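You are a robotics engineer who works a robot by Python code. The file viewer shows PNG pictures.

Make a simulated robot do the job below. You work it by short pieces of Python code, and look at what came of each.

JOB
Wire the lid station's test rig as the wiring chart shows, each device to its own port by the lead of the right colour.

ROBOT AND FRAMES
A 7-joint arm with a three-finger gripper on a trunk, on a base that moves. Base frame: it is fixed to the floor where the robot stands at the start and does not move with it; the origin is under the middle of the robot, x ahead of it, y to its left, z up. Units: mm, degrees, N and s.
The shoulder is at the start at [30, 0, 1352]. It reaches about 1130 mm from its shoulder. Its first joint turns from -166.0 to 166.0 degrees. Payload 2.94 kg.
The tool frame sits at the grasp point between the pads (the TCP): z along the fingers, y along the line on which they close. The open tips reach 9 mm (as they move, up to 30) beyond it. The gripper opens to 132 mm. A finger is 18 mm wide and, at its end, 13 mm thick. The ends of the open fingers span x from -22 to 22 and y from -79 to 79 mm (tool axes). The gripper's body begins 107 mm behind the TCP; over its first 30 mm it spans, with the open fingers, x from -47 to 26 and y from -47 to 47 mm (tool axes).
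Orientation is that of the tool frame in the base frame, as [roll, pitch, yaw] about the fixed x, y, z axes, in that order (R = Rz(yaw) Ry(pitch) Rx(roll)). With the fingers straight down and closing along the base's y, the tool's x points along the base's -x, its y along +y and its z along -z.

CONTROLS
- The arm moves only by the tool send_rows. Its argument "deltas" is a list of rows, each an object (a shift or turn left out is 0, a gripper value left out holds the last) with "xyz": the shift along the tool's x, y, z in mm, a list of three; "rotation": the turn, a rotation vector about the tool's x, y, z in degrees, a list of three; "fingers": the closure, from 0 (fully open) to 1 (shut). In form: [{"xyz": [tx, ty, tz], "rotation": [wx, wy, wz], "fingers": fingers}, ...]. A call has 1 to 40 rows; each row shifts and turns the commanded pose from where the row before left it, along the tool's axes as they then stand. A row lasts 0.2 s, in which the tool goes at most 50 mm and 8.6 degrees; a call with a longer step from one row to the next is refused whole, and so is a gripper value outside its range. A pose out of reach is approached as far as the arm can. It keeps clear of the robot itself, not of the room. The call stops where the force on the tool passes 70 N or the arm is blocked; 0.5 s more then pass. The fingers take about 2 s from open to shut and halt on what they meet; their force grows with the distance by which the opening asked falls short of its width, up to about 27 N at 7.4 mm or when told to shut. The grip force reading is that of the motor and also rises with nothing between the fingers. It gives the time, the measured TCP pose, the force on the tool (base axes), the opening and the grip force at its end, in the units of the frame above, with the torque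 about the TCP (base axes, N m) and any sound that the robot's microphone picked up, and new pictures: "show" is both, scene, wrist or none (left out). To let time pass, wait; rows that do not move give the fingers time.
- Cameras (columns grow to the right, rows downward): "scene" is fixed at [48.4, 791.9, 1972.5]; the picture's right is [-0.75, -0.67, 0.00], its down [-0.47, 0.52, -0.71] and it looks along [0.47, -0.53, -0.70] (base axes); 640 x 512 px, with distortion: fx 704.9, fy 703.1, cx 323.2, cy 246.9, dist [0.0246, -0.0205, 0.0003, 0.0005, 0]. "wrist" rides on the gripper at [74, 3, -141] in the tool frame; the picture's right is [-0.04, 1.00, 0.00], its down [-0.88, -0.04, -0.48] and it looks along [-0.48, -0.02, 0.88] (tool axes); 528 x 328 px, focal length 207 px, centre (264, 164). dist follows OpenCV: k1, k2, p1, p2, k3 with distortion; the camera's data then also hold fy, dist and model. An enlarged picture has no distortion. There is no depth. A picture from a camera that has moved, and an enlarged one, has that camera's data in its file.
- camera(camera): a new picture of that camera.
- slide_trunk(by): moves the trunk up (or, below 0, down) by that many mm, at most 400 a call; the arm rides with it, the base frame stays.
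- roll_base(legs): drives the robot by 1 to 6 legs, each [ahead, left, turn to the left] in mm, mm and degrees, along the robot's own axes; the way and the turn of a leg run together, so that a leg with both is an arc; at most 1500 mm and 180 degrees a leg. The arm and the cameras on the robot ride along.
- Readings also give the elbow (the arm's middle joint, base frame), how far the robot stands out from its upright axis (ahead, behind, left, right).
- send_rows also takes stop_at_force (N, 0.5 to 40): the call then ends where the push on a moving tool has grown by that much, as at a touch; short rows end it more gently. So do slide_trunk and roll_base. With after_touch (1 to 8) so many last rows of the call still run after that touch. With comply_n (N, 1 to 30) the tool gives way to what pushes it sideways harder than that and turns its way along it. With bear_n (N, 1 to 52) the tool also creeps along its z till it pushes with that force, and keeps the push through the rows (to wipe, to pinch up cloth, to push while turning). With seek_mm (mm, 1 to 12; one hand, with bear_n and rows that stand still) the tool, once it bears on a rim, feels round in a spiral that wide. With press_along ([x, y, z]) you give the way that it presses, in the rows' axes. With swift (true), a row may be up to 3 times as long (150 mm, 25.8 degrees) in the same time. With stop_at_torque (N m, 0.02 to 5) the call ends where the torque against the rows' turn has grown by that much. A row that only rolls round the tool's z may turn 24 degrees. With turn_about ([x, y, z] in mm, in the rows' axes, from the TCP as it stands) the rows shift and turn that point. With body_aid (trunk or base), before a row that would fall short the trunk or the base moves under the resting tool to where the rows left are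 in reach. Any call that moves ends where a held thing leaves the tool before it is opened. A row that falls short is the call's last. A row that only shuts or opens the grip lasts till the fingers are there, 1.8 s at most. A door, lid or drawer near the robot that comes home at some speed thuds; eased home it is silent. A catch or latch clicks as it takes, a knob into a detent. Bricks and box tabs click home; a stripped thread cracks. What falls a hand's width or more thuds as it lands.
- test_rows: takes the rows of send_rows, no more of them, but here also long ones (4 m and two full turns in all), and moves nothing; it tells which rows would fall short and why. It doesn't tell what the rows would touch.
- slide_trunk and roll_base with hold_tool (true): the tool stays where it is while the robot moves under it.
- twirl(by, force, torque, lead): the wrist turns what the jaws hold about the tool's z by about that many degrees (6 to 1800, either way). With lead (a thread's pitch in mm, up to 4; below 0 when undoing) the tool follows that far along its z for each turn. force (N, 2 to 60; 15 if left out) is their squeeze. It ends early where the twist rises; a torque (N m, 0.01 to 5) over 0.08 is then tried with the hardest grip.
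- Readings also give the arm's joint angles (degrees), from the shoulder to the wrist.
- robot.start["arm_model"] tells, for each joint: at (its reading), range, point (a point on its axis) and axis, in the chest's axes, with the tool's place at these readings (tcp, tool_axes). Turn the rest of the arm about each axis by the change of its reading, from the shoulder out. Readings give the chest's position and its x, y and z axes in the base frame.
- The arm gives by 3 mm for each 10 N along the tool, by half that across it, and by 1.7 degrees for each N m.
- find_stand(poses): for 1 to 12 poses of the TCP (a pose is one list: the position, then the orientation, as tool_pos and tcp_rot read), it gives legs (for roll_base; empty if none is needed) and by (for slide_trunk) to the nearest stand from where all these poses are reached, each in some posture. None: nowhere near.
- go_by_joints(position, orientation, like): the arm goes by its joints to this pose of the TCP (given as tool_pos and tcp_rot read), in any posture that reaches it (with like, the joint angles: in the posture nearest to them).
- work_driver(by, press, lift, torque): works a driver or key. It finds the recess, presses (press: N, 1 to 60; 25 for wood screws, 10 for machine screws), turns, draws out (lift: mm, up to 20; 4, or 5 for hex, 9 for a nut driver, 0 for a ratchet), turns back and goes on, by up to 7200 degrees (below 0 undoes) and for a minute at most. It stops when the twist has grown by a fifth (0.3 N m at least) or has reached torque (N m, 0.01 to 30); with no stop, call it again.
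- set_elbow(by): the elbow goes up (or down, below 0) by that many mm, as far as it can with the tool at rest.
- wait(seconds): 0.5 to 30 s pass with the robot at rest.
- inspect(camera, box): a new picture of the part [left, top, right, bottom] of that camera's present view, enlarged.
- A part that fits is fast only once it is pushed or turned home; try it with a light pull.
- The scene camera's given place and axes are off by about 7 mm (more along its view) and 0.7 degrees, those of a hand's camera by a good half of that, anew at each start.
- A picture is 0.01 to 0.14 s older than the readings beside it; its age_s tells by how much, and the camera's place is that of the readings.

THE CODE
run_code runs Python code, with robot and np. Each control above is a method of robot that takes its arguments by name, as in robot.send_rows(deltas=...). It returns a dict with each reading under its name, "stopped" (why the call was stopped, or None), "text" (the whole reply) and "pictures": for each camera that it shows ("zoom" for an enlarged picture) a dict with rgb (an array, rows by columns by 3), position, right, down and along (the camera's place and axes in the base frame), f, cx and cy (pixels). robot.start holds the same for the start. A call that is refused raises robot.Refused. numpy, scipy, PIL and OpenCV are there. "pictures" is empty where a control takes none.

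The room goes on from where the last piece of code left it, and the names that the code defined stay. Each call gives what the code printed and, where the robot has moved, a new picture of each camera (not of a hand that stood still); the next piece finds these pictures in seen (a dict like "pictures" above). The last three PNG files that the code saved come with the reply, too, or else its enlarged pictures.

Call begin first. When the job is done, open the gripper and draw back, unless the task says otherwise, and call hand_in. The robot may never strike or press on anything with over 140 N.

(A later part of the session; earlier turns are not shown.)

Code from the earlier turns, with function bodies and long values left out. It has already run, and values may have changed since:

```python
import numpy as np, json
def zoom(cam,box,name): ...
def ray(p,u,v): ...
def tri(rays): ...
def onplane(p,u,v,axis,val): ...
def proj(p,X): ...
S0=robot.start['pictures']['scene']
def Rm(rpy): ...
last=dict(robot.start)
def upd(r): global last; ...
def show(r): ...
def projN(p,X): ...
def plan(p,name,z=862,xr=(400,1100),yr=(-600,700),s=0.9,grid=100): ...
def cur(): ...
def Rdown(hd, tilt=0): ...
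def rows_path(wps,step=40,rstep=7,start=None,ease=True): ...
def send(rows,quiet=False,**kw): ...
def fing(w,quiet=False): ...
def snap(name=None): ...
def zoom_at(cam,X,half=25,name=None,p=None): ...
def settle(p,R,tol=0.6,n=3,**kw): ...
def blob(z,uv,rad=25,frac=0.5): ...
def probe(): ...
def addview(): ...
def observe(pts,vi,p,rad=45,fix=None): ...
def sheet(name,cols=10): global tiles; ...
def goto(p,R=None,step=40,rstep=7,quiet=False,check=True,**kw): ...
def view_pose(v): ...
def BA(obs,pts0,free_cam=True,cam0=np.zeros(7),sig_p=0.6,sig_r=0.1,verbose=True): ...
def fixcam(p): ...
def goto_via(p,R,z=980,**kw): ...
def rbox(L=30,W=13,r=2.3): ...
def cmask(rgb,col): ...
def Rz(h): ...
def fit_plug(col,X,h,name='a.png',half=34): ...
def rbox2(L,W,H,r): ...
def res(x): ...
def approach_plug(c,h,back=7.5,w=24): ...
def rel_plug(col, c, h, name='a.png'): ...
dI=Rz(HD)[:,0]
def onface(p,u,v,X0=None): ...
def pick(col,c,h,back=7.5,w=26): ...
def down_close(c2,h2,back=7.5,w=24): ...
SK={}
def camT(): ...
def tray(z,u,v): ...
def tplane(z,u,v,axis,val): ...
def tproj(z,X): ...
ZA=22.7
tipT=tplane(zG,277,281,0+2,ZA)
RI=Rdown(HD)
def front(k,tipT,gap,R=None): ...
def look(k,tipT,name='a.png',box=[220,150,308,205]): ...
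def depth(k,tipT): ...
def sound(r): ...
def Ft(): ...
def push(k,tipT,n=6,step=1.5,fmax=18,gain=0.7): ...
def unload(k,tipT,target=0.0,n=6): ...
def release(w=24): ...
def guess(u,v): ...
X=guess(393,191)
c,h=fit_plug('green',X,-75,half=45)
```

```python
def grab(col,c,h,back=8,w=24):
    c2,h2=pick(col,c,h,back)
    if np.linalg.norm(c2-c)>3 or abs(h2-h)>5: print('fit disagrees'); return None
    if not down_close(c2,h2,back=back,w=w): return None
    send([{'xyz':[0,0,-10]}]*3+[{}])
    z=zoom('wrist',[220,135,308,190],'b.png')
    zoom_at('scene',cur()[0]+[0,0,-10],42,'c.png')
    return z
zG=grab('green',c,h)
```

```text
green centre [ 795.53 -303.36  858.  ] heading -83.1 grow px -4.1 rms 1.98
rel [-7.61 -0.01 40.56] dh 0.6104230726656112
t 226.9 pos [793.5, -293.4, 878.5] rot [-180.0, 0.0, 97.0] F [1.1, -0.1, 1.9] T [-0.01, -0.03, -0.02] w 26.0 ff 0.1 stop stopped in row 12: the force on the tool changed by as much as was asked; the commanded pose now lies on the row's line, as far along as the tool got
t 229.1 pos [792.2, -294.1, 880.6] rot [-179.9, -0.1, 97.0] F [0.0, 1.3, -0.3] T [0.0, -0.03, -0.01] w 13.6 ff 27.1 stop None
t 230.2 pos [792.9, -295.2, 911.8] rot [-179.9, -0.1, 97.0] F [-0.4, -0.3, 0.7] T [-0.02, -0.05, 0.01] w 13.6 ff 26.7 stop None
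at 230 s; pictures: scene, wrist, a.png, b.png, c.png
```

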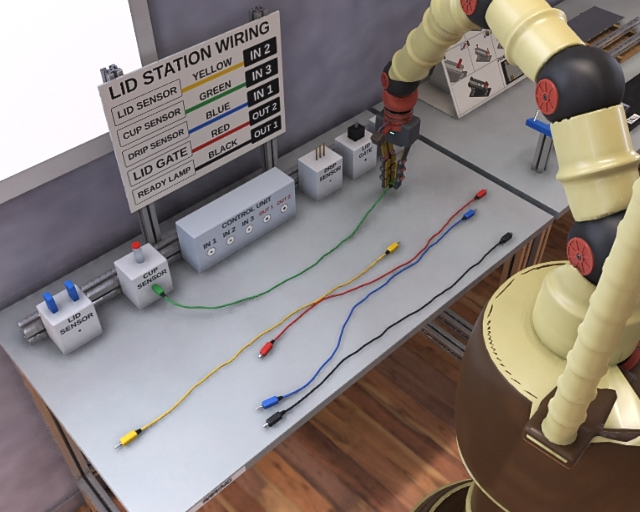

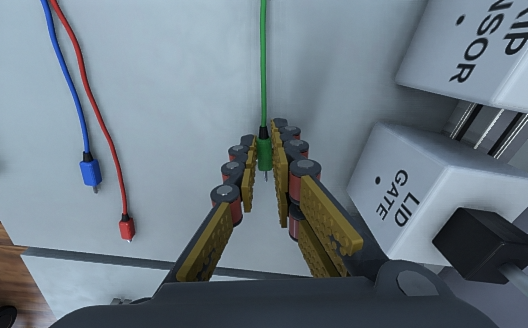

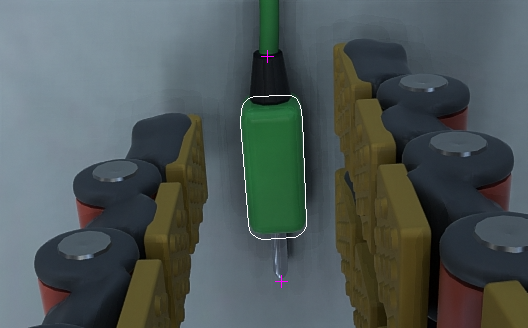

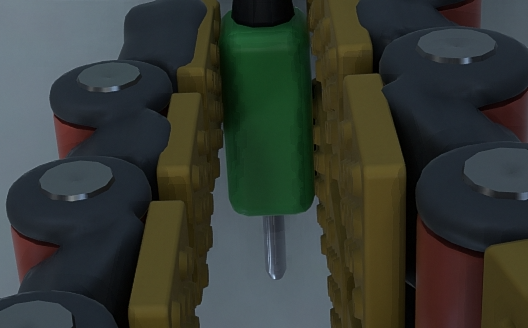

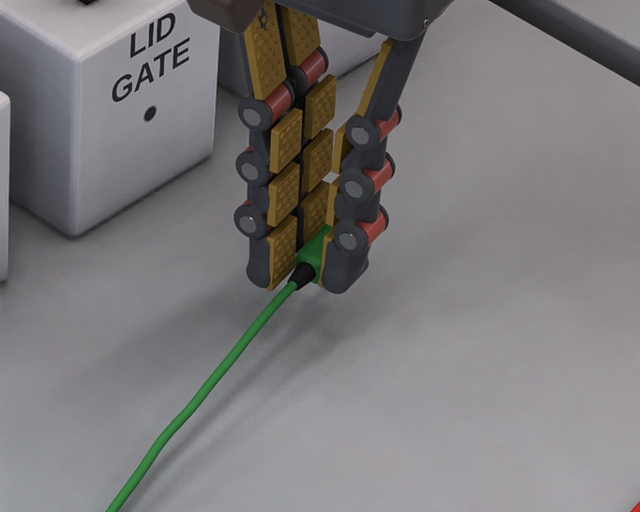

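```python
tipT=tplane(zG,275,278,2,ZA);print(tipT)
send(rows_path([([825,-265,935],Rdown(-30)),([845,-190,935],Rdown(25)),([858,-70,935],Rdown(55)),([865,45,930],Rdown(45))],step=18,rstep=6))
goto(front('IN3',tipT,25),RI,step=10)
send([{}]*2)
```

```text
[-35.54  -0.32  22.7 ]
t 237.9 pos [863.5, 47.6, 928.8] rot [-179.7, -0.2, -134.7] F [-0.3, -0.2, -1.0] T [-0.01, -0.01, 0.0] w 13.6 ff 26.5 stop None
t 240.0 pos [871.4, 57.1, 917.2] rot [179.7, 0.0, 174.4] F [0.3, 0.5, -0.7] T [-0.02, -0.01, 0.05] w 13.6 ff 26.9 stop None
t 240.5 pos [871.0, 56.6, 917.4] rot [179.8, 0.0, 174.4] F [0.3, -0.8, -0.3] T [0.06, 0.02, 0.0] w 13.6 ff 26.8 stop None
at 241 s; pictures: scene, wrist
```

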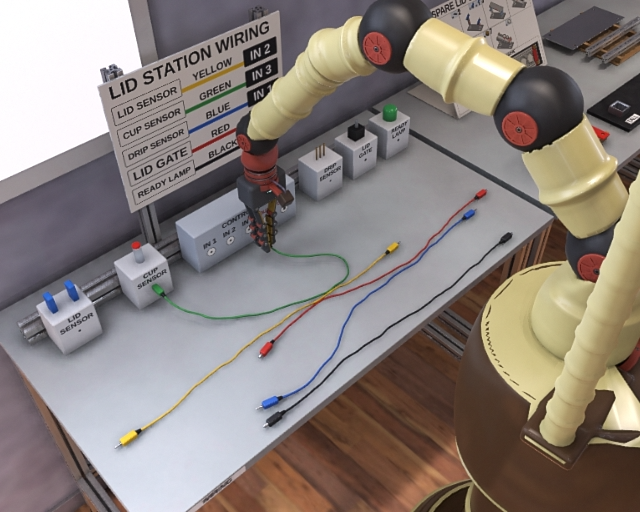

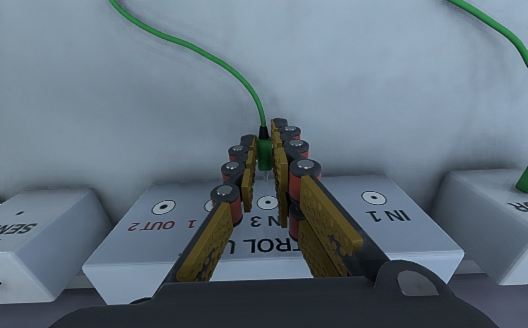

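```python
def line_up(k,tipT,zb=-0.6,R=None):
    R=RI if R is None else R
    goto(front(k,tipT,8,R),R,step=8,stop_at_force=4,quiet=True);send([{}]*2,quiet=True)
    e=look(k,tipT)
    if e is None or np.abs(e[1:]).max()>4: print('CHECK');return False
    send([{'xyz':[float(e[0]+4),float(e[1]),float(e[2]+zb)]},{},{}],quiet=True)
    e=look(k,tipT)
    if e is None or np.abs(e[1:]).max()>2.5: print('CHECK');return False
    send([{'xyz':[-1,float(e[1]*0.7),float((e[2]+zb)*0.5)]}],quiet=True)
    r=send([{'xyz':[-1,0,0]}]*8+[{},{}],stop_at_force=6)
    print('depth',depth(k,tipT),'F',Ft())
    zoom('wrist',[220,150,308,205],'b.png')
    return True
line_up('IN3',tipT)
```

```text
hole-tip by face [-7.13  0.94  1.02] by height [-7.23  0.94  1.17] hole world [-0.06 -0.43  0.14]
hole-tip by face [-4.12 -0.05  1.26] by height [-3.04 -0.03 -0.33] hole world [-0.07 -0.56 -1.59]
t 245.8 pos [899.0, 54.0, 918.5] rot [-179.8, 0.1, 174.5] F [-3.3, 0.3, 3.1] T [0.03, -0.03, 0.06] w 13.6 ff 26.7 stop None
depth [3.63 0.03 0.54] F [ 3.31 -0.03 -3.11]
at 246 s; pictures: scene, wrist, a.png, b.png
```

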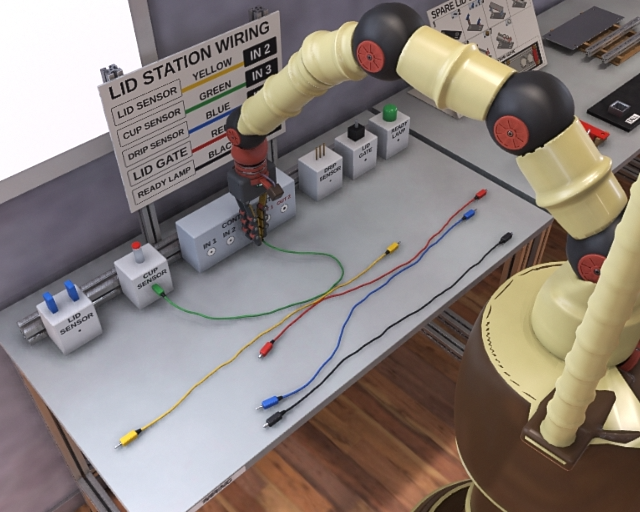

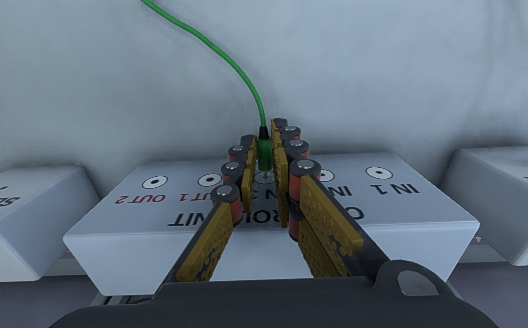

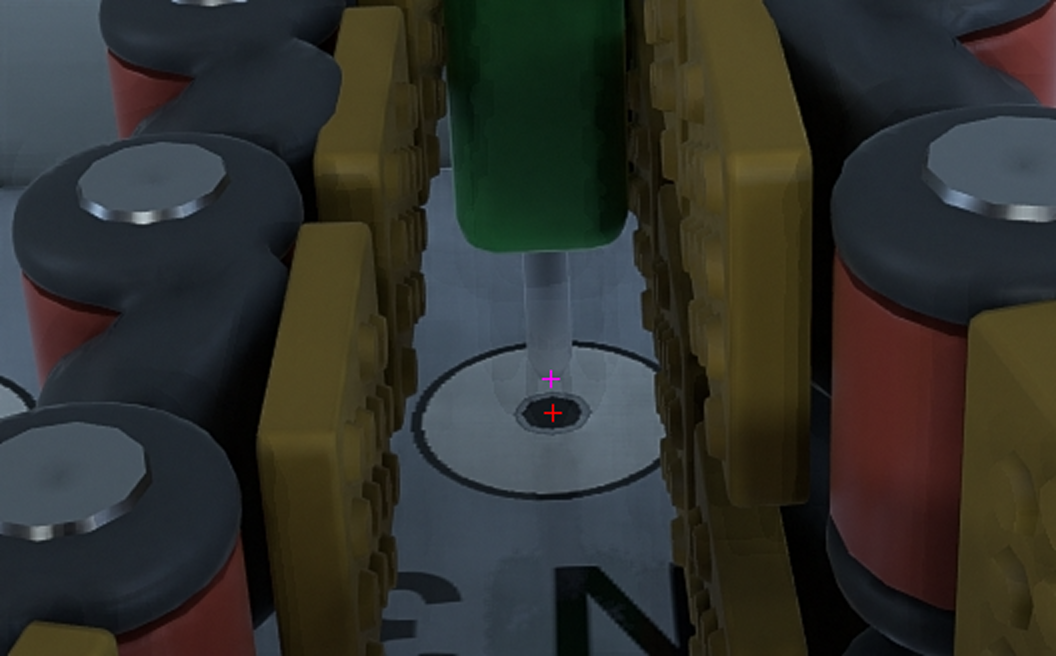

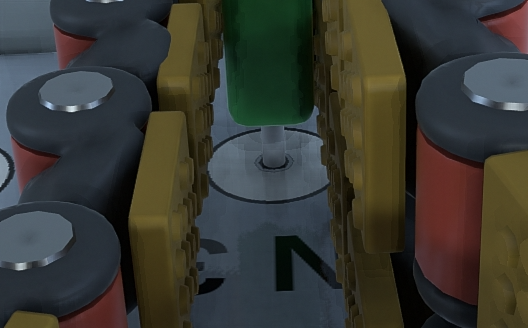

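```python
def seat(k,tipT,fmax=20,n=14):
    snapd=False
    F=Ft(); send([{'xyz':[0,float(np.clip(F[1]*.12,-.8,.8)),float(np.clip(F[2]*.25,-1,1))]},{},{}],quiet=True)
    for i in range(n):
        F=Ft()
        if F[0]>(fmax if not snapd else 11.5): break
        cy=float(np.clip(F[1]*0.1,-0.8,0.8)) if abs(F[1])>0.9 else 0
        cz=float(np.clip(F[2]*0.2,-1,1)) if abs(F[2])>0.9 else 0
        r=send([{'xyz':[-1.5,cy,cz]},{},{},{}],quiet=True)
        print('depth',depth(k,tipT),'F tool',Ft(),sound(r))
        if any('snap' in s_ or 'click' in s_ for s_ in sound(r)): snapd=True
    zoom('wrist',[220,135,308,190],'a.png')
    return snapd
def tug(k,tipT,target=-3.0):
    d0=depth(k,tipT)[0]
    for i in range(9):
        F=Ft()
        if F[0]<target+0.5: break
        send([{'xyz':[float(np.clip((F[0]-target)*0.3,0.6,2.5)),float(F[1]*0.08),float(F[2]*0.12)]},{},{},{}],quiet=True)
        print('  depth',depth(k,tipT),'F tool',Ft(),sound(last))
    held=Ft()[0]<target+0.5
    send([{'xyz':[-1.3,0,0]},{},{}],quiet=True);print('held',held,'F',Ft())
    return held
if seat('IN3',tipT): ok=tug('IN3',tipT)
```

```text
depth [ 5.61 -1.14  2.37] F tool [ 2.11 -0.01  0.1 ] []
depth [6.82 0.52 1.61] F tool [ 3.6   0.85 -1.7 ] []
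depth [ 6.29 -0.63  0.45] F tool [ 5.08  1.51 -2.58] []
depth [ 7.32 -0.14  1.09] F tool [ 7.01 -0.37 -1.56] []
depth [ 7.68 -0.27  1.03] F tool [ 9.38  1.41 -0.44] []
depth [ 9.09 -0.73  1.86] F tool [11.81  0.47 -1.  ] []
depth [12.02  0.49  0.03] F tool [ 7.61 -0.34 -0.35] ['heard: snap']
depth [12.91  0.63  2.63] F tool [ 8.65 -1.06 -1.53] []
depth [13.39  0.58  2.56] F tool [10.83  0.66 -1.61] []
depth [13.36 -1.02  1.34] F tool [13.97 -0.14 -1.13] []
  depth [13.35 -1.13  1.46] F tool [8.08 1.64 1.56] []
  depth [13.36 -1.04  1.45] F tool [4.83 0.14 1.22] []
  depth [13.34 -1.01  1.47] F tool [-2.99 -0.81  5.6 ] []
held True F [-1.18 -1.68  5.5 ]
at 259 s; pictures: scene, wrist, a.png
```

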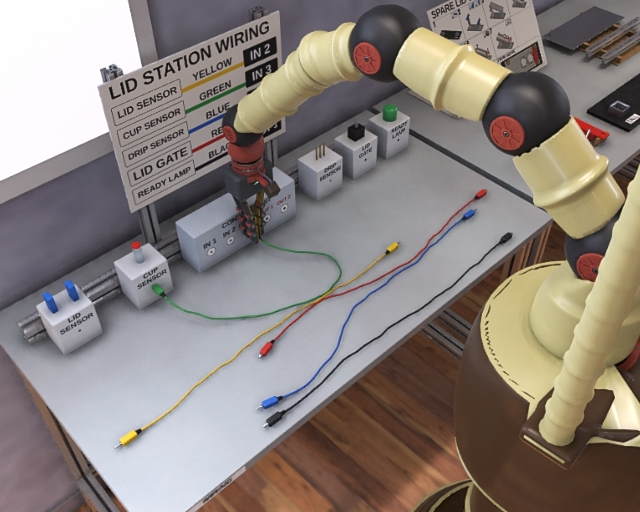

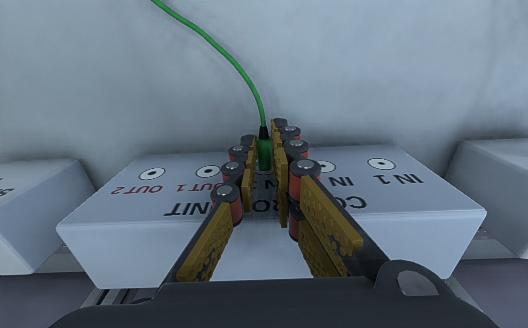

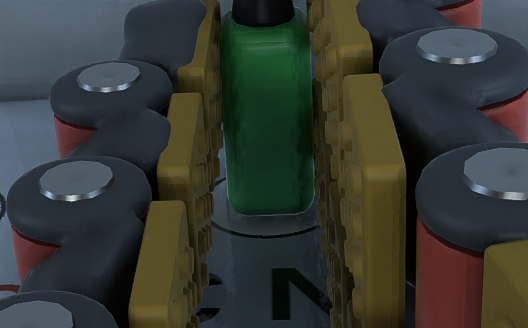

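```python
unload('IN3',tipT,n=3)
release()
fing(40)
goto([760,0,985],Rdown(-40))
zoom_at('scene',SK['IN3']-20*dI,42,'b.png')
zoom_at('wrist',[700,40,855],50,'c.png')
goto([672,-138,975],Rdown(-90))
goto([672,-138,925],Rdown(-90));send([{}],quiet=True)
c,h=fit_plug('yellow',[675,-146],-90,half=45)
```

```text
depth [13.3  -1.07  1.51] F tool [ 2.07 -1.4   3.61] []
  depth [13.34 -1.07  1.47] F tool [ 2.75 -1.68  0.7 ] []
  depth [13.29 -1.12  1.53] F tool [-0.64  0.67  1.6 ] []
t 265.3 pos [880.6, 55.4, 983.2] rot [-179.7, 0.2, 174.5] F [0.3, 0.3, 0.5] T [0.02, 0.02, 0.03] w 23.9 ff 0.1 stop None
t 266.1 pos [880.6, 55.8, 982.8] rot [-179.6, 0.1, 174.5] F [-0.6, -0.7, -0.4] T [-0.02, -0.01, -0.03] w 40.1 ff 0.0 stop None
t 267.6 pos [760.8, -1.5, 986.7] rot [179.7, -0.2, 140.0] F [-0.3, 0.2, -0.4] T [-0.01, 0.01, 0.02] w 40.1 ff 0.0 stop None
t 269.7 pos [672.4, -138.4, 975.3] rot [-179.7, 0.0, 89.8] F [-0.2, 0.6, 0.2] T [0.01, 0.01, -0.01] w 40.1 ff 0.1 stop None
t 271.2 pos [673.7, -138.1, 923.5] rot [179.7, 0.1, 90.4] F [-1.1, -0.8, -0.1] T [0.04, 0.02, 0.01] w 40.1 ff 0.1 stop None
yellow centre [ 675.74 -146.56  858.  ] heading -92.2 grow px -2.9 rms 1.32
at 272 s; pictures: scene, wrist, b.png, c.png, a.png
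```

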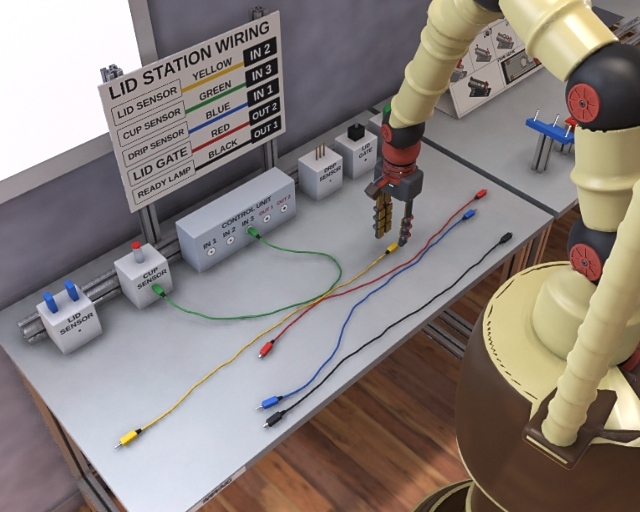

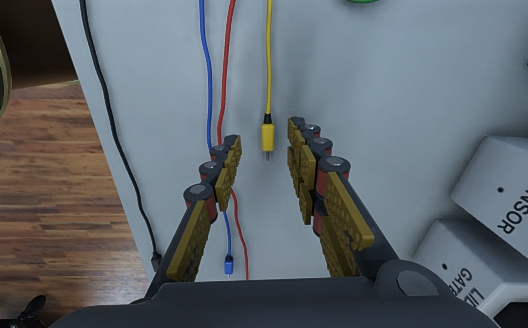

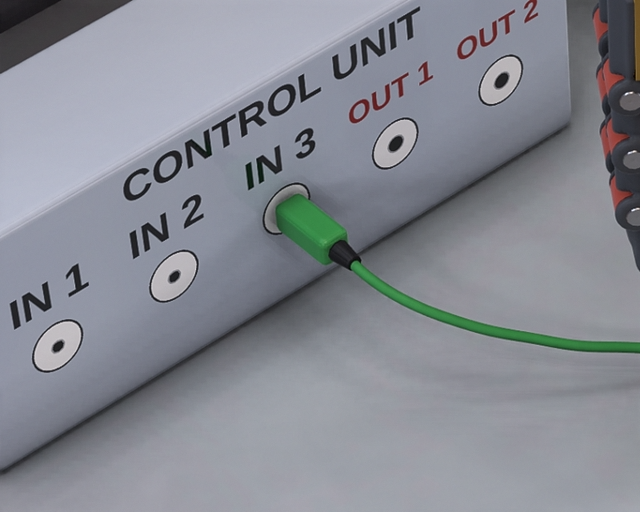

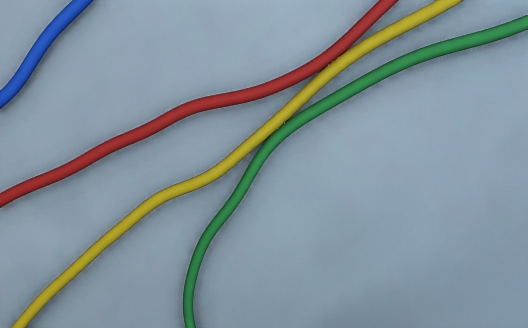

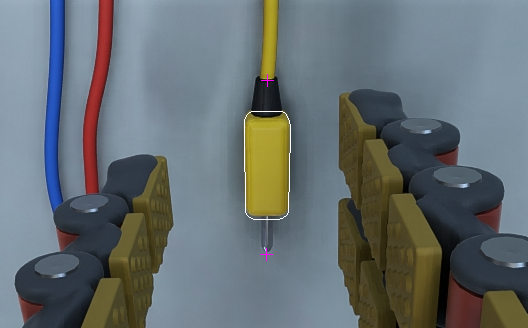

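```python
zG=grab('yellow',c,h)
```

```text
yellow centre [ 674.79 -146.08  858.  ] heading -91.6 grow px -4.2 rms 1.9
rel [-8.88  0.5  39.95] dh 0.6163475958122433
t 278.9 pos [674.8, -138.9, 880.5] rot [-179.8, -0.3, 88.4] F [0.1, 0.1, 0.1] T [0.0, -0.01, 0.01] w 26.0 ff 0.1 stop stopped in row 12: the force on the tool changed by as much as was asked; the commanded pose now lies on the row's line, as far along as the tool got
t 281.0 pos [675.7, -139.0, 879.9] rot [-179.9, -0.1, 88.4] F [-0.4, 0.2, -0.2] T [0.03, 0.0, -0.02] w 13.2 ff 27.5 stop None
t 282.1 pos [675.0, -139.6, 911.0] rot [-179.9, -0.1, 88.4] F [0.3, 0.3, -0.2] T [0.04, -0.03, 0.02] w 13.2 ff 26.4 stop None
at 282 s; pictures: scene, wrist, a.png, b.png, c.png
```

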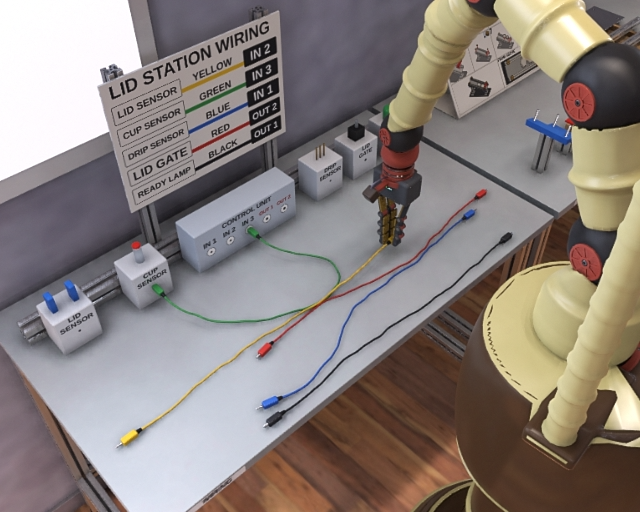

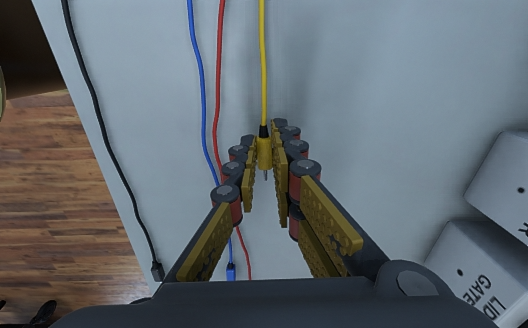

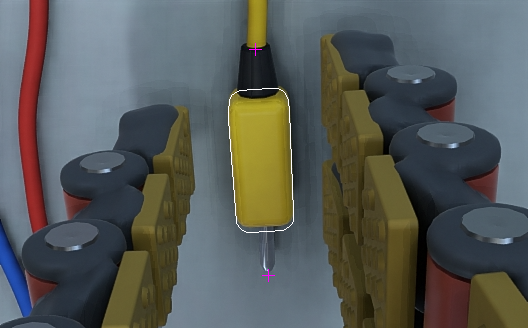

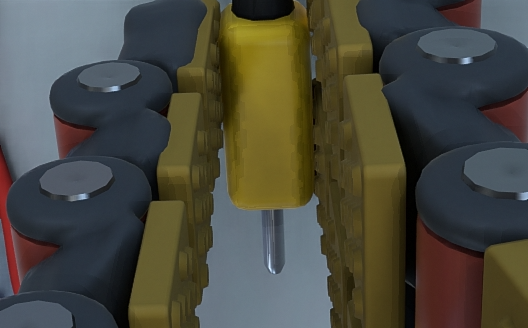

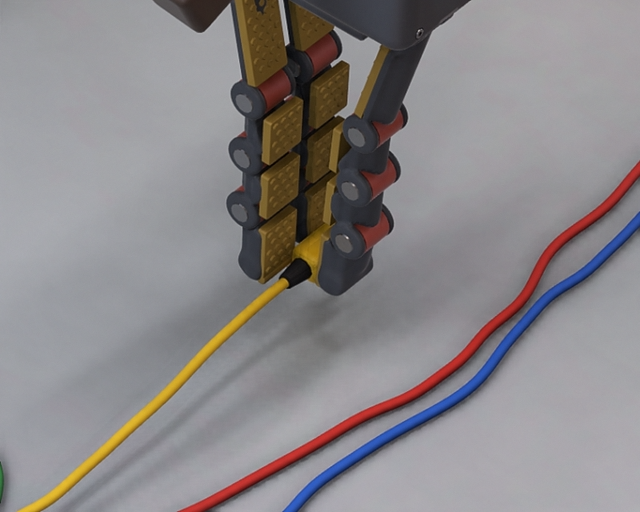

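```python
tipT=tplane(zG,274,272,2,ZA);print(tipT)
send(rows_path([([690,-70,1030],Rdown(-80)),([760,30,1090],Rdown(-50)),([840,100,1020],Rdown(-15))],step=22,rstep=5))
goto(front('IN2',tipT,25),RI,step=14)
send([{}]*2)
line_up('IN2',tipT,zb=-1.0)
```

```text
[-34.42  -0.43  22.7 ]
t 287.5 pos [842.6, 100.9, 1019.5] rot [-179.9, -0.1, 164.6] F [-0.6, -0.5, -0.4] T [0.01, 0.0, -0.01] w 13.2 ff 27.1 stop None
t 289.7 pos [875.2, 107.1, 918.6] rot [179.8, 0.3, 175.0] F [-0.4, 0.5, -0.7] T [0.04, 0.02, 0.04] w 13.2 ff 26.9 stop None
t 290.4 pos [875.5, 107.3, 918.4] rot [180.0, 0.2, 174.8] F [-0.2, -0.1, -0.4] T [0.0, 0.04, 0.01] w 13.2 ff 26.9 stop None
hole-tip by face [-8.12 -1.43  0.96] by height [-7.44 -1.41 -0.02] hole world [-0.03 -0.17 -0.97]
hole-tip by face [-4.41 -0.32  1.31] by height [-4.62 -0.33  1.63] hole world [-0.07 -0.62  0.32]
t 296.4 pos [904.3, 105.2, 918.9] rot [179.9, -0.1, 174.6] F [-3.4, 1.7, 2.1] T [0.05, 0.02, 0.07] w 13.2 ff 26.7 stop None
depth [ 2.84 -0.65  0.81] F [ 3.55  1.38 -2.09]
at 296 s; pictures: scene, wrist, a.png, b.png
```

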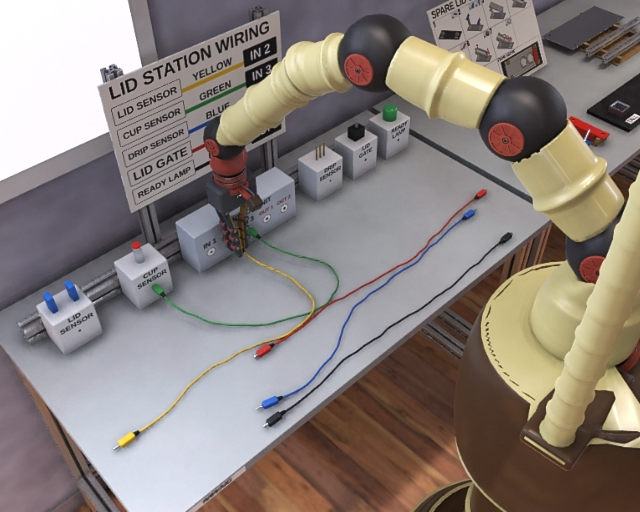

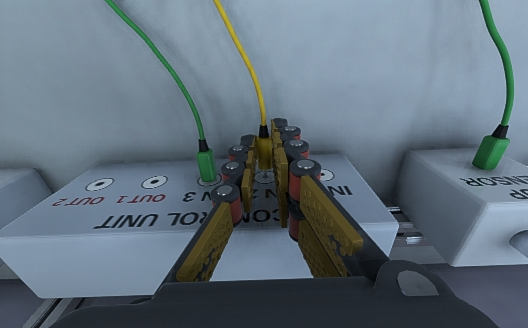

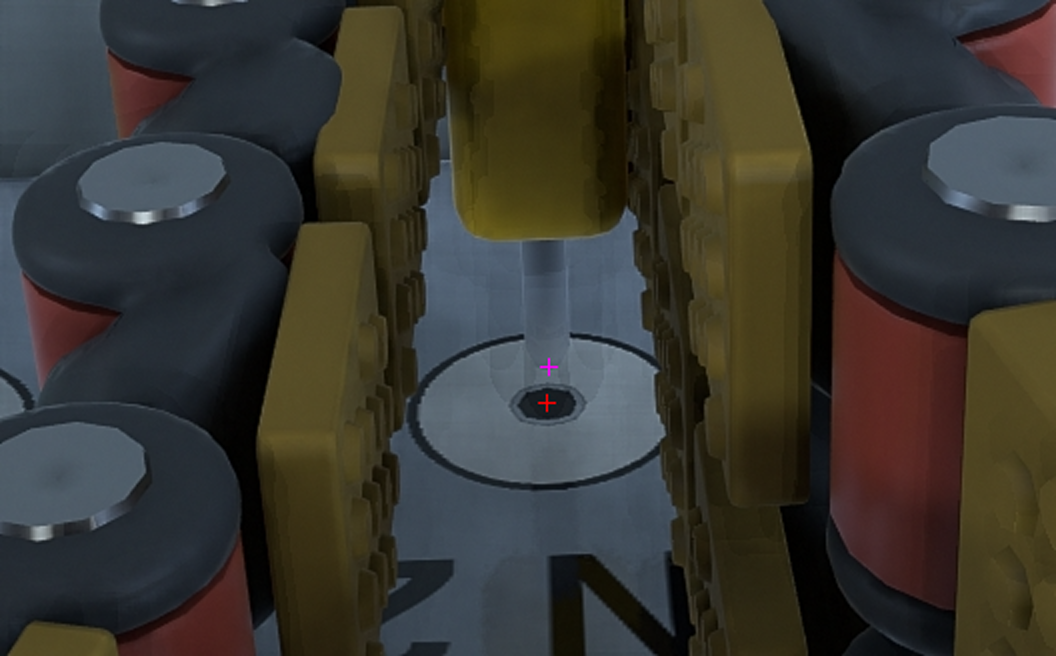

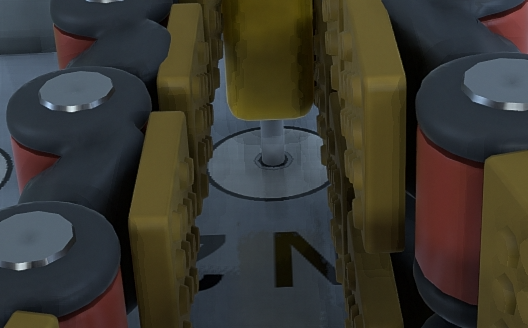

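```python
def repress(k,tipT,back=4,f=14):
    unload(k,tipT,n=4)
    fing(19,quiet=True)
    send([{'xyz':[back,0,0]},{},{}],quiet=True)
    fing(2,quiet=True);send([{},{},{}],quiet=True)
    t2=tipT-[back,0,0]
    print('regripped',last['grip_width'],depth(k,t2),Ft())
    za=zoom('wrist',[220,140,308,195],'b.png')
    for i in range(7):
        F=Ft()
        if F[0]>f-1: break
        send([{'xyz':[-1.5,float(F[1]*0.08),float(F[2]*0.15)]},{},{},{}],quiet=True)
        print('depth',depth(k,t2),'F tool',Ft(),sound(last))
    zb=zoom('wrist',[220,140,308,195],'c.png')
    return t2,za,zb
if seat('IN2',tipT):
    t2,za,zb=repress('IN2',tipT)
```

```text
depth [4.62 0.66 1.91] F tool [ 1.8   2.04 -0.09] []
depth [4.89 0.59 1.85] F tool [ 2.67  1.65 -0.39] []
depth [ 7.86 -0.03  1.45] F tool [ 4.16  0.4  -0.58] []
depth [ 7.39 -0.27  1.13] F tool [ 7.61 -0.34 -1.35] []
depth [ 7.75 -0.23  1.17] F tool [ 9.15 -0.19 -3.22] []
depth [8.71 0.31 0.35] F tool [ 8.99 -0.79 -1.69] []
depth [11.48 -0.23  0.95] F tool [ 9.36 -0.03 -1.09] []
depth [11.14  1.21  1.45] F tool [ 8.47 -1.75 -0.19] ['heard: snap']
depth [11.62  1.32  1.49] F tool [12.39  0.26 -1.74] []
  depth [11.62  1.32  1.39] F tool [ 8.17 -0.66  1.44] []
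  depth [11.62  1.3   1.39] F tool [4.01 1.02 1.52] []
  depth [11.65  1.36  1.45] F tool [ 1.18 -0.11  3.8 ] []
  depth [11.61  1.3   1.49] F tool [ 1.45 -0.44  2.91] []
regripped 13.0 [13.09 -0.77  1.37] [ 0.38  0.87 -0.  ]
depth [13.14 -0.71  1.3 ] F tool [ 4.5  -0.54 -3.97] []
depth [13.21 -0.74  1.34] F tool [ 4.32  1.8  -2.66] []
depth [13.52 -0.74  1.31] F tool [ 9.51  0.06 -4.88] []
depth [13.57 -0.74  1.34] F tool [10.18  0.   -1.96] []
depth [13.55 -0.62  1.24] F tool [13.94  1.17 -3.24] []
at 317 s; pictures: scene, wrist, a.png, b.png, c.png
```

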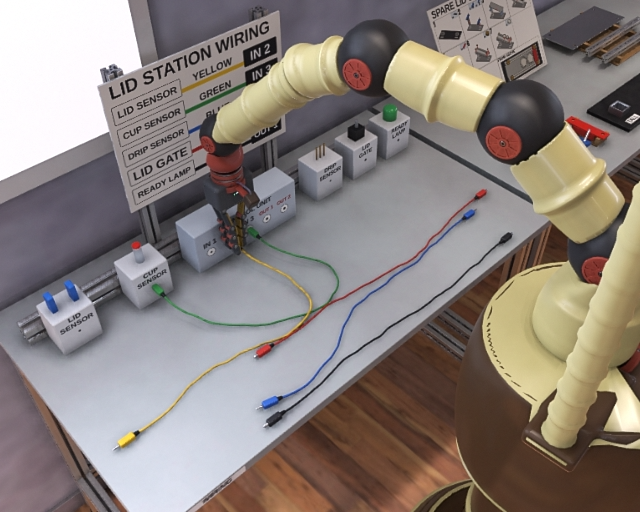

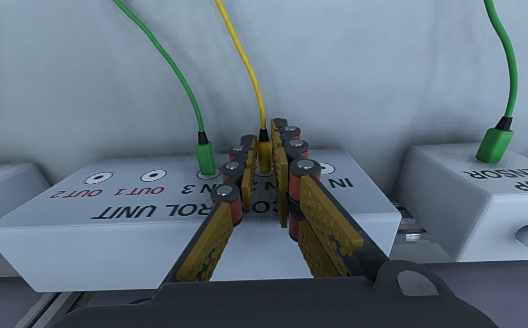

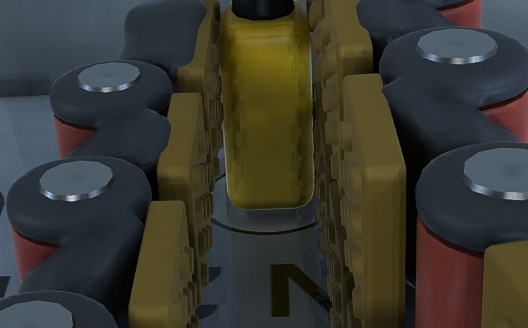

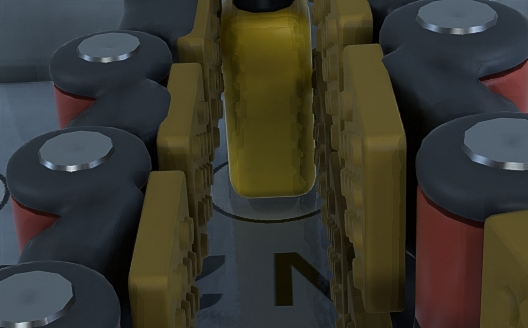

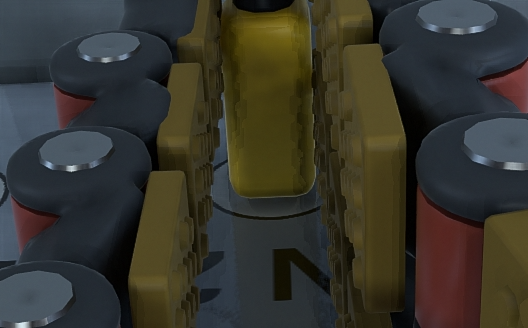

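```python
ok=tug('IN2',t2)
unload('IN2',t2,n=3)
release()
fing(40)
goto([740,200,985],Rdown(30))
zoom_at('scene',SK['IN2']-20*dI,42,'b.png')
zoom_at('wrist',[700,180,855],70,'c.png')
X=guess(128,438);print(X)
goto([X[0],X[1]-8,975],Rdown(85))
goto([X[0],X[1]-8,925],Rdown(85));send([{}],quiet=True)
c,h=fit_plug('yellow',X,85,half=45)
```

```text
depth [13.53 -0.7   1.27] F tool [10.91  0.24 -2.23] []
  depth [13.52 -0.71  1.31] F tool [ 2.18 -0.21  0.93] []
  depth [13.55 -0.67  1.37] F tool [-0.08 -0.09  6.8 ] []
  depth [13.48 -0.62  1.34] F tool [-0.19 -3.38  5.51] []
  depth [13.52 -0.62  1.41] F tool [-1.77 -2.22  5.9 ] []
  depth [13.47 -0.62  1.27] F tool [-2.81 -0.93  0.59] []
held True F [-0.71 -0.13 -0.4 ]
t 326.4 pos [882.5, 108.0, 985.3] rot [179.9, 0.0, 174.5] F [0.2, 1.0, -0.6] T [0.04, 0.03, 0.03] w 23.9 ff 0.1 stop None
t 327.1 pos [884.0, 106.7, 986.8] rot [-180.0, -0.2, 174.4] F [0.2, -0.6, 0.5] T [-0.03, 0.01, 0.02] w 40.3 ff 0.1 stop None
t 328.8 pos [738.0, 200.7, 984.6] rot [-179.9, 0.3, -149.8] F [-0.1, -0.2, 0.3] T [0.02, 0.02, -0.05] w 40.2 ff 0.1 stop None
[734.12 535.91]
t 331.3 pos [734.8, 528.9, 972.6] rot [179.6, -0.3, -95.0] F [-0.3, 0.4, 0.1] T [0.0, 0.0, 0.01] w 40.2 ff 0.0 stop None
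t 332.2 pos [734.1, 527.3, 926.1] rot [-179.8, 0.3, -94.9] F [0.5, 0.8, -0.2] T [-0.02, -0.04, 0.0] w 40.2 ff 0.1 stop None
yellow centre [731.58 546.41 858.  ] heading 84.7 grow px -3.3 rms 1.5
at 333 s; pictures: scene, wrist, b.png, c.png, a.png
```

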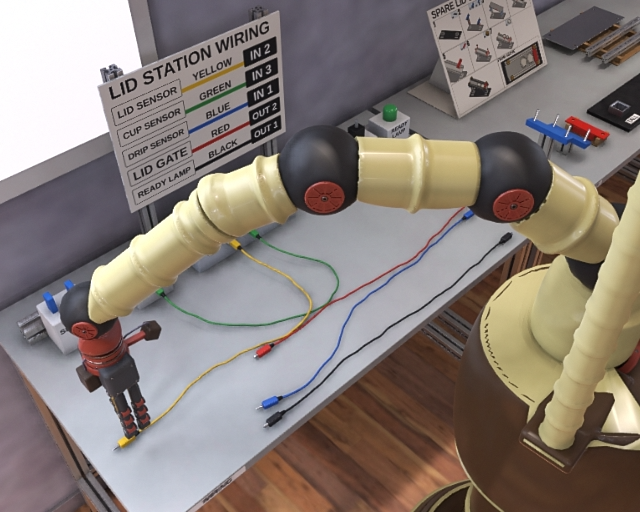

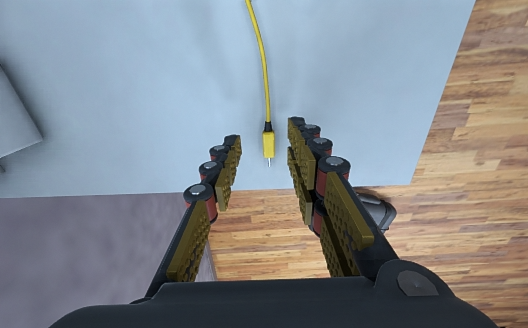

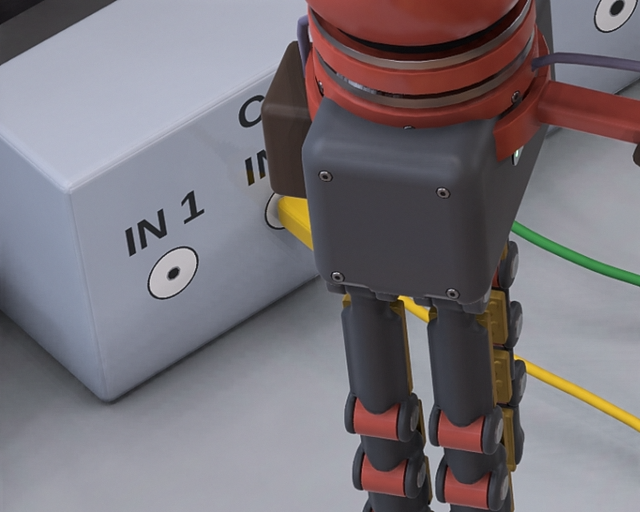

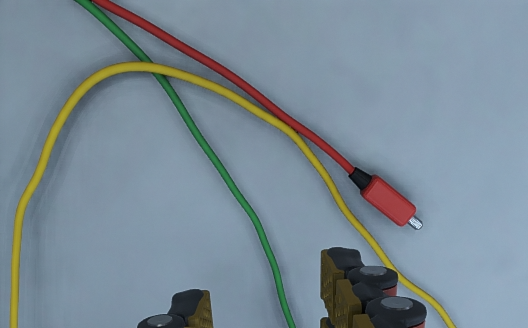

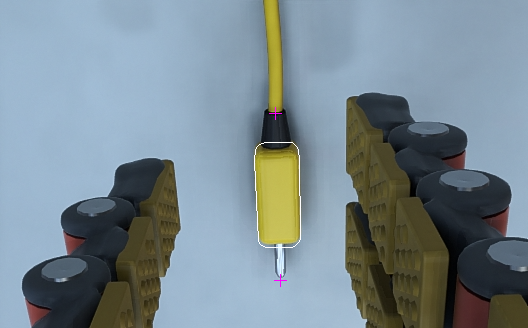

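```python
p=fixcam(snap())
for uv in [(375,210),(395,215),(527,0),(527,200),(460,10)]: print(uv,onplane(p,*uv,2,0))
zoom('wrist',[330,160,440,240],'b.png')
print(robot.find_stand(poses=[list(front('LID',tipT,-14))+[180,0,174.55],[731,538,880,180,0,-95]])['text'])
goto([731,520,990],Rdown(85))
```

```text
(375, 210) [ 112.18 1479.55    0.  ]
(395, 215) [ -27.72 1542.92    0.  ]
(527, 0) [-370.48  419.      0.  ]
(527, 200) [-857.4 1526.6    0. ]
(460, 10) [-108.19  417.49    0.  ]
legs: [[150.0, 150.0, 0.0]]
by: 0.0
t 333.6 pos [730.9, 518.8, 992.3] rot [-179.8, 0.4, -94.9] F [0.9, 0.6, -0.5] T [-0.02, 0.02, -0.01] w 40.2 ff 0.0 stop None
at 334 s; pictures: scene, wrist, b.png
```

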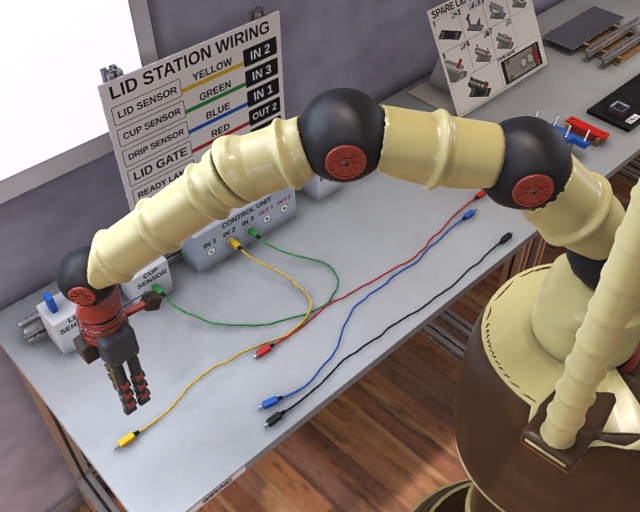

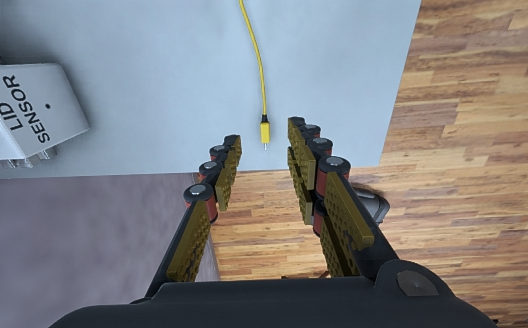

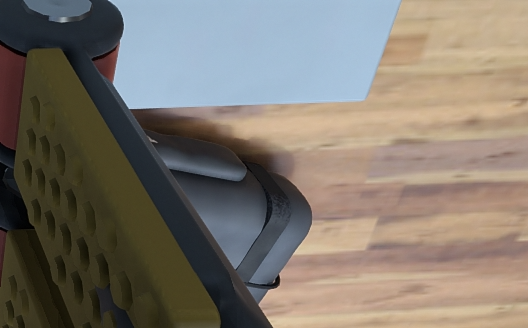

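```python
r=upd(robot.roll_base(legs=[[20,230,0]],hold_tool=True));print(r['text'])
goto([731,536,925],Rdown(85));send([{}],quiet=True)
c,h=fit_plug('yellow',c,h,half=45)
zG=grab('yellow',c,h,back=9.3)
```

```text
time: 338.9
tool_pos: [731.1, 519.1, 993.1]
tcp_rot: [-179.8, 0.3, -95.0]
contact_force: [-0.1, 0.3, 0.8]
torque: [-0.03, -0.03, 0.01]
grip_width: 40.2
finger_force: 0.0
joint angles: [-29.3, 23.8, 32.6, 86.9, 0.1, 36.1, -55.9]
elbow: [481.2, 378.5, 1570.6]
trunk travel left (down, up): [-341.0, 199.0]
robot x, y, heading: [191.6, 232.8, -0.3]
stands out: [607.0, 278.0, 349.0, 270.0]
chest position: [194.4, 237.2, 1277.1]
chest axes: [[1.0, -0.0028, -0.0046], [0.0028, 1.0, -0.003], [0.0046, 0.003, 1.0]]
t 339.8 pos [732.5, 537.2, 924.2] rot [179.9, -0.1, -95.2] F [-0.9, -0.7, -0.2] T [0.01, 0.0, 0.02] w 40.2 ff 0.1 stop None
yellow centre [732.53 546.13 858.  ] heading 84.8 grow px -3.2 rms 1.46
yellow centre [732.54 545.79 858.  ] heading 85.2 grow px -4.6 rms 2.02
rel [-8.11  0.12 39.4 ] dh 0.4442766449043347
t 346.8 pos [732.3, 536.6, 879.1] rot [179.8, -0.3, -94.6] F [-0.3, 0.0, 0.5] T [-0.02, -0.01, 0.01] w 25.9 ff 0.0 stop stopped in row 10: the force on the tool changed by as much as was asked; the commanded pose now lies on the row's line, as far along as the tool got
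t 349.0 pos [729.9, 536.0, 880.7] rot [180.0, -0.1, -94.6] F [0.4, 0.6, 0.0] T [-0.01, 0.02, -0.01] w 13.1 ff 26.7 stop None
t 350.1 pos [731.7, 536.4, 910.5] rot [179.9, -0.2, -94.6] F [-0.3, -0.1, 0.6] T [-0.02, 0.0, 0.01] w 13.1 ff 26.7 stop None
at 350 s; pictures: scene, wrist, a.png, b.png, c.png
```

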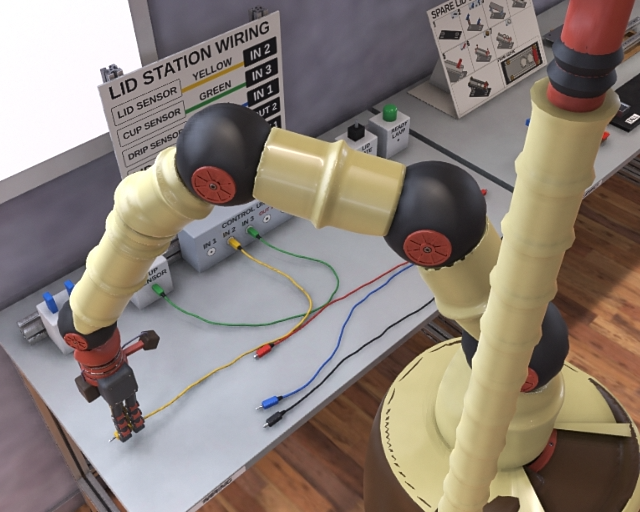

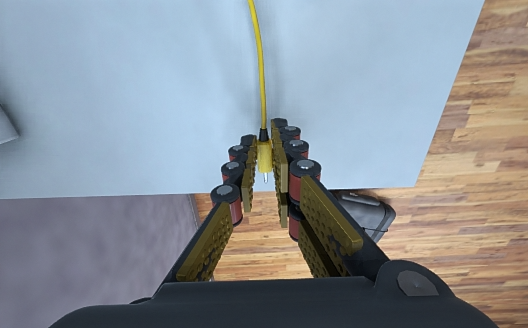

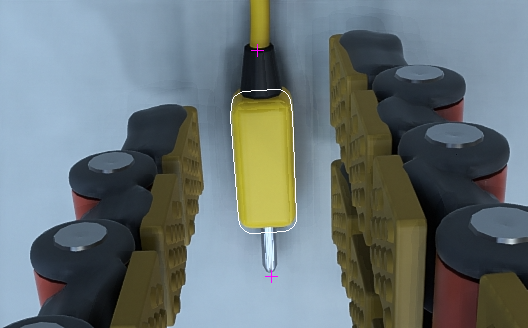

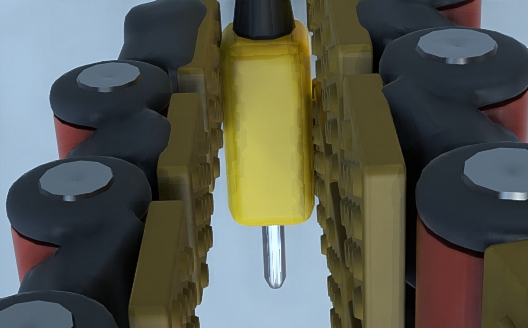

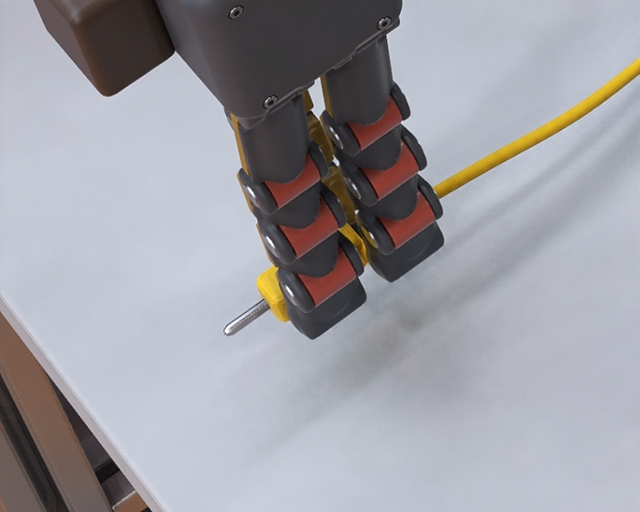

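```python
tipT=tplane(zG,275,287,2,ZA);print(tipT)
send(rows_path([([770,510,990],Rdown(65)),([850,480,1010],Rdown(20)),([880,474,970],RI)],step=20,rstep=5))
goto(front('LID',tipT,25),RI,step=14)
send([{}]*2)
line_up('LID',tipT,zb=-1.2)
```

```text
[-37.23  -0.39  22.7 ]
t 354.8 pos [880.2, 475.3, 969.8] rot [-179.9, 0.0, 174.5] F [0.5, -0.7, 0.1] T [-0.01, -0.02, -0.02] w 13.1 ff 26.5 stop None
t 356.2 pos [908.0, 472.7, 917.4] rot [-179.9, 0.1, 174.6] F [0.1, 0.2, -0.9] T [0.02, -0.01, 0.0] w 13.1 ff 26.7 stop None
t 356.7 pos [907.9, 472.7, 917.3] rot [180.0, 0.1, 174.6] F [0.3, 0.9, -0.5] T [0.01, 0.02, 0.0] w 13.1 ff 26.8 stop None
hole-tip by face [-6.83  0.67  1.66] by height [-6.96  0.66  1.84] hole world [0.07 0.94 0.19]
hole-tip by face [-4.74 -0.31  1.36] by height [-3.95 -0.29  0.21] hole world [-0.    0.14 -1.14]
t 362.0 pos [936.0, 472.6, 919.3] rot [-179.9, 0.0, 174.6] F [-3.7, -0.2, 1.0] T [0.01, 0.04, 0.02] w 13.1 ff 27.3 stop None
depth [2.36 1.16 1.27] F [ 3.66 -0.55 -1.  ]
at 362 s; pictures: scene, wrist, a.png, b.png
```

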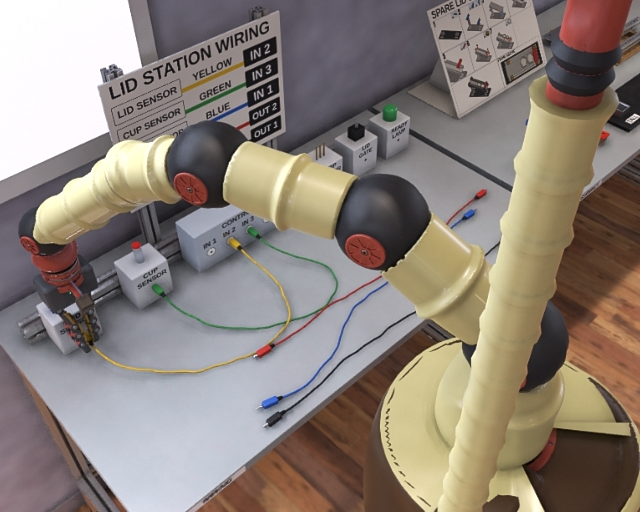

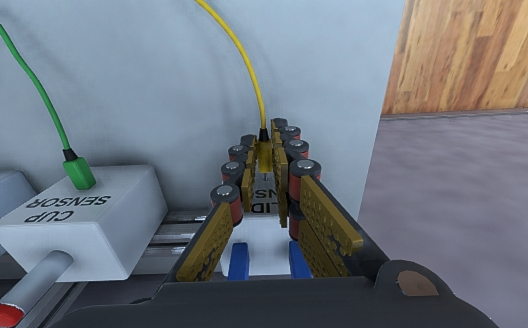

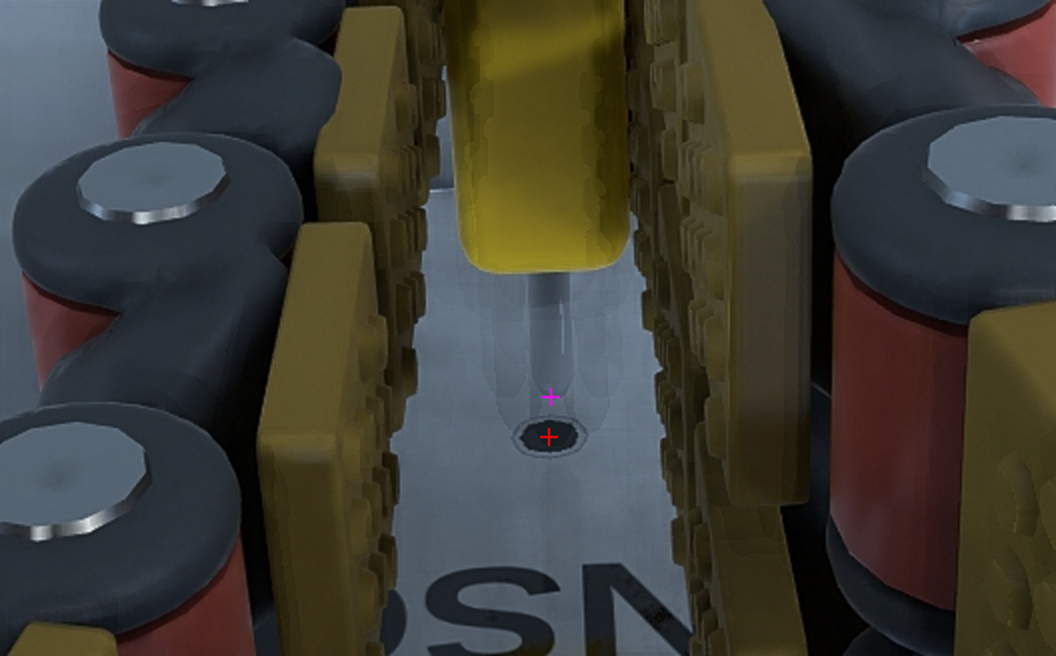

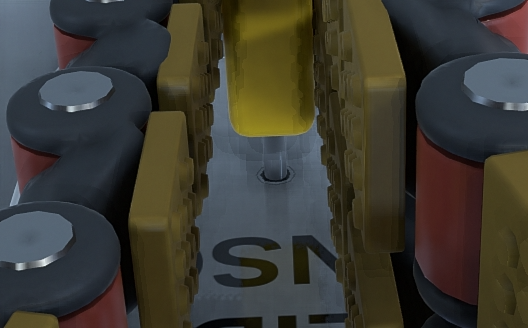

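```python
ok=seat('LID',tipT) and tug('LID',tipT)
print(ok)
```

```text
depth [4.85 0.87 0.74] F tool [ 2.38  1.89 -2.4 ] []
depth [6.01 0.88 0.77] F tool [4.06 1.52 0.1 ] []
depth [6.16 0.9  0.81] F tool [ 5.56  0.37 -0.59] []
depth [7.58 1.37 1.94] F tool [ 8.38 -1.73 -2.17] []
depth [8.36 0.88 1.71] F tool [ 9.    0.66 -0.34] []
depth [8.97 0.78 1.31] F tool [12.31  0.22 -4.61] []
depth [12.01  0.25  1.84] F tool [ 8.13 -0.18 -1.57] ['heard: snap']
depth [12.1   0.24  1.75] F tool [ 9.08  1.35 -1.02] []
depth [12.72  0.64  0.68] F tool [11.52  0.6  -0.78] []
  depth [12.8   0.64  0.81] F tool [ 8.26  1.21 -0.34] []
  depth [12.74  0.56  0.68] F tool [ 2.11 -0.81  4.51] []
  depth [12.71  0.68  0.81] F tool [-2.96 -1.41  5.7 ] []
held True F [ 0.42 -1.56  5.9 ]
True
at 374 s; pictures: scene, wrist, a.png
```

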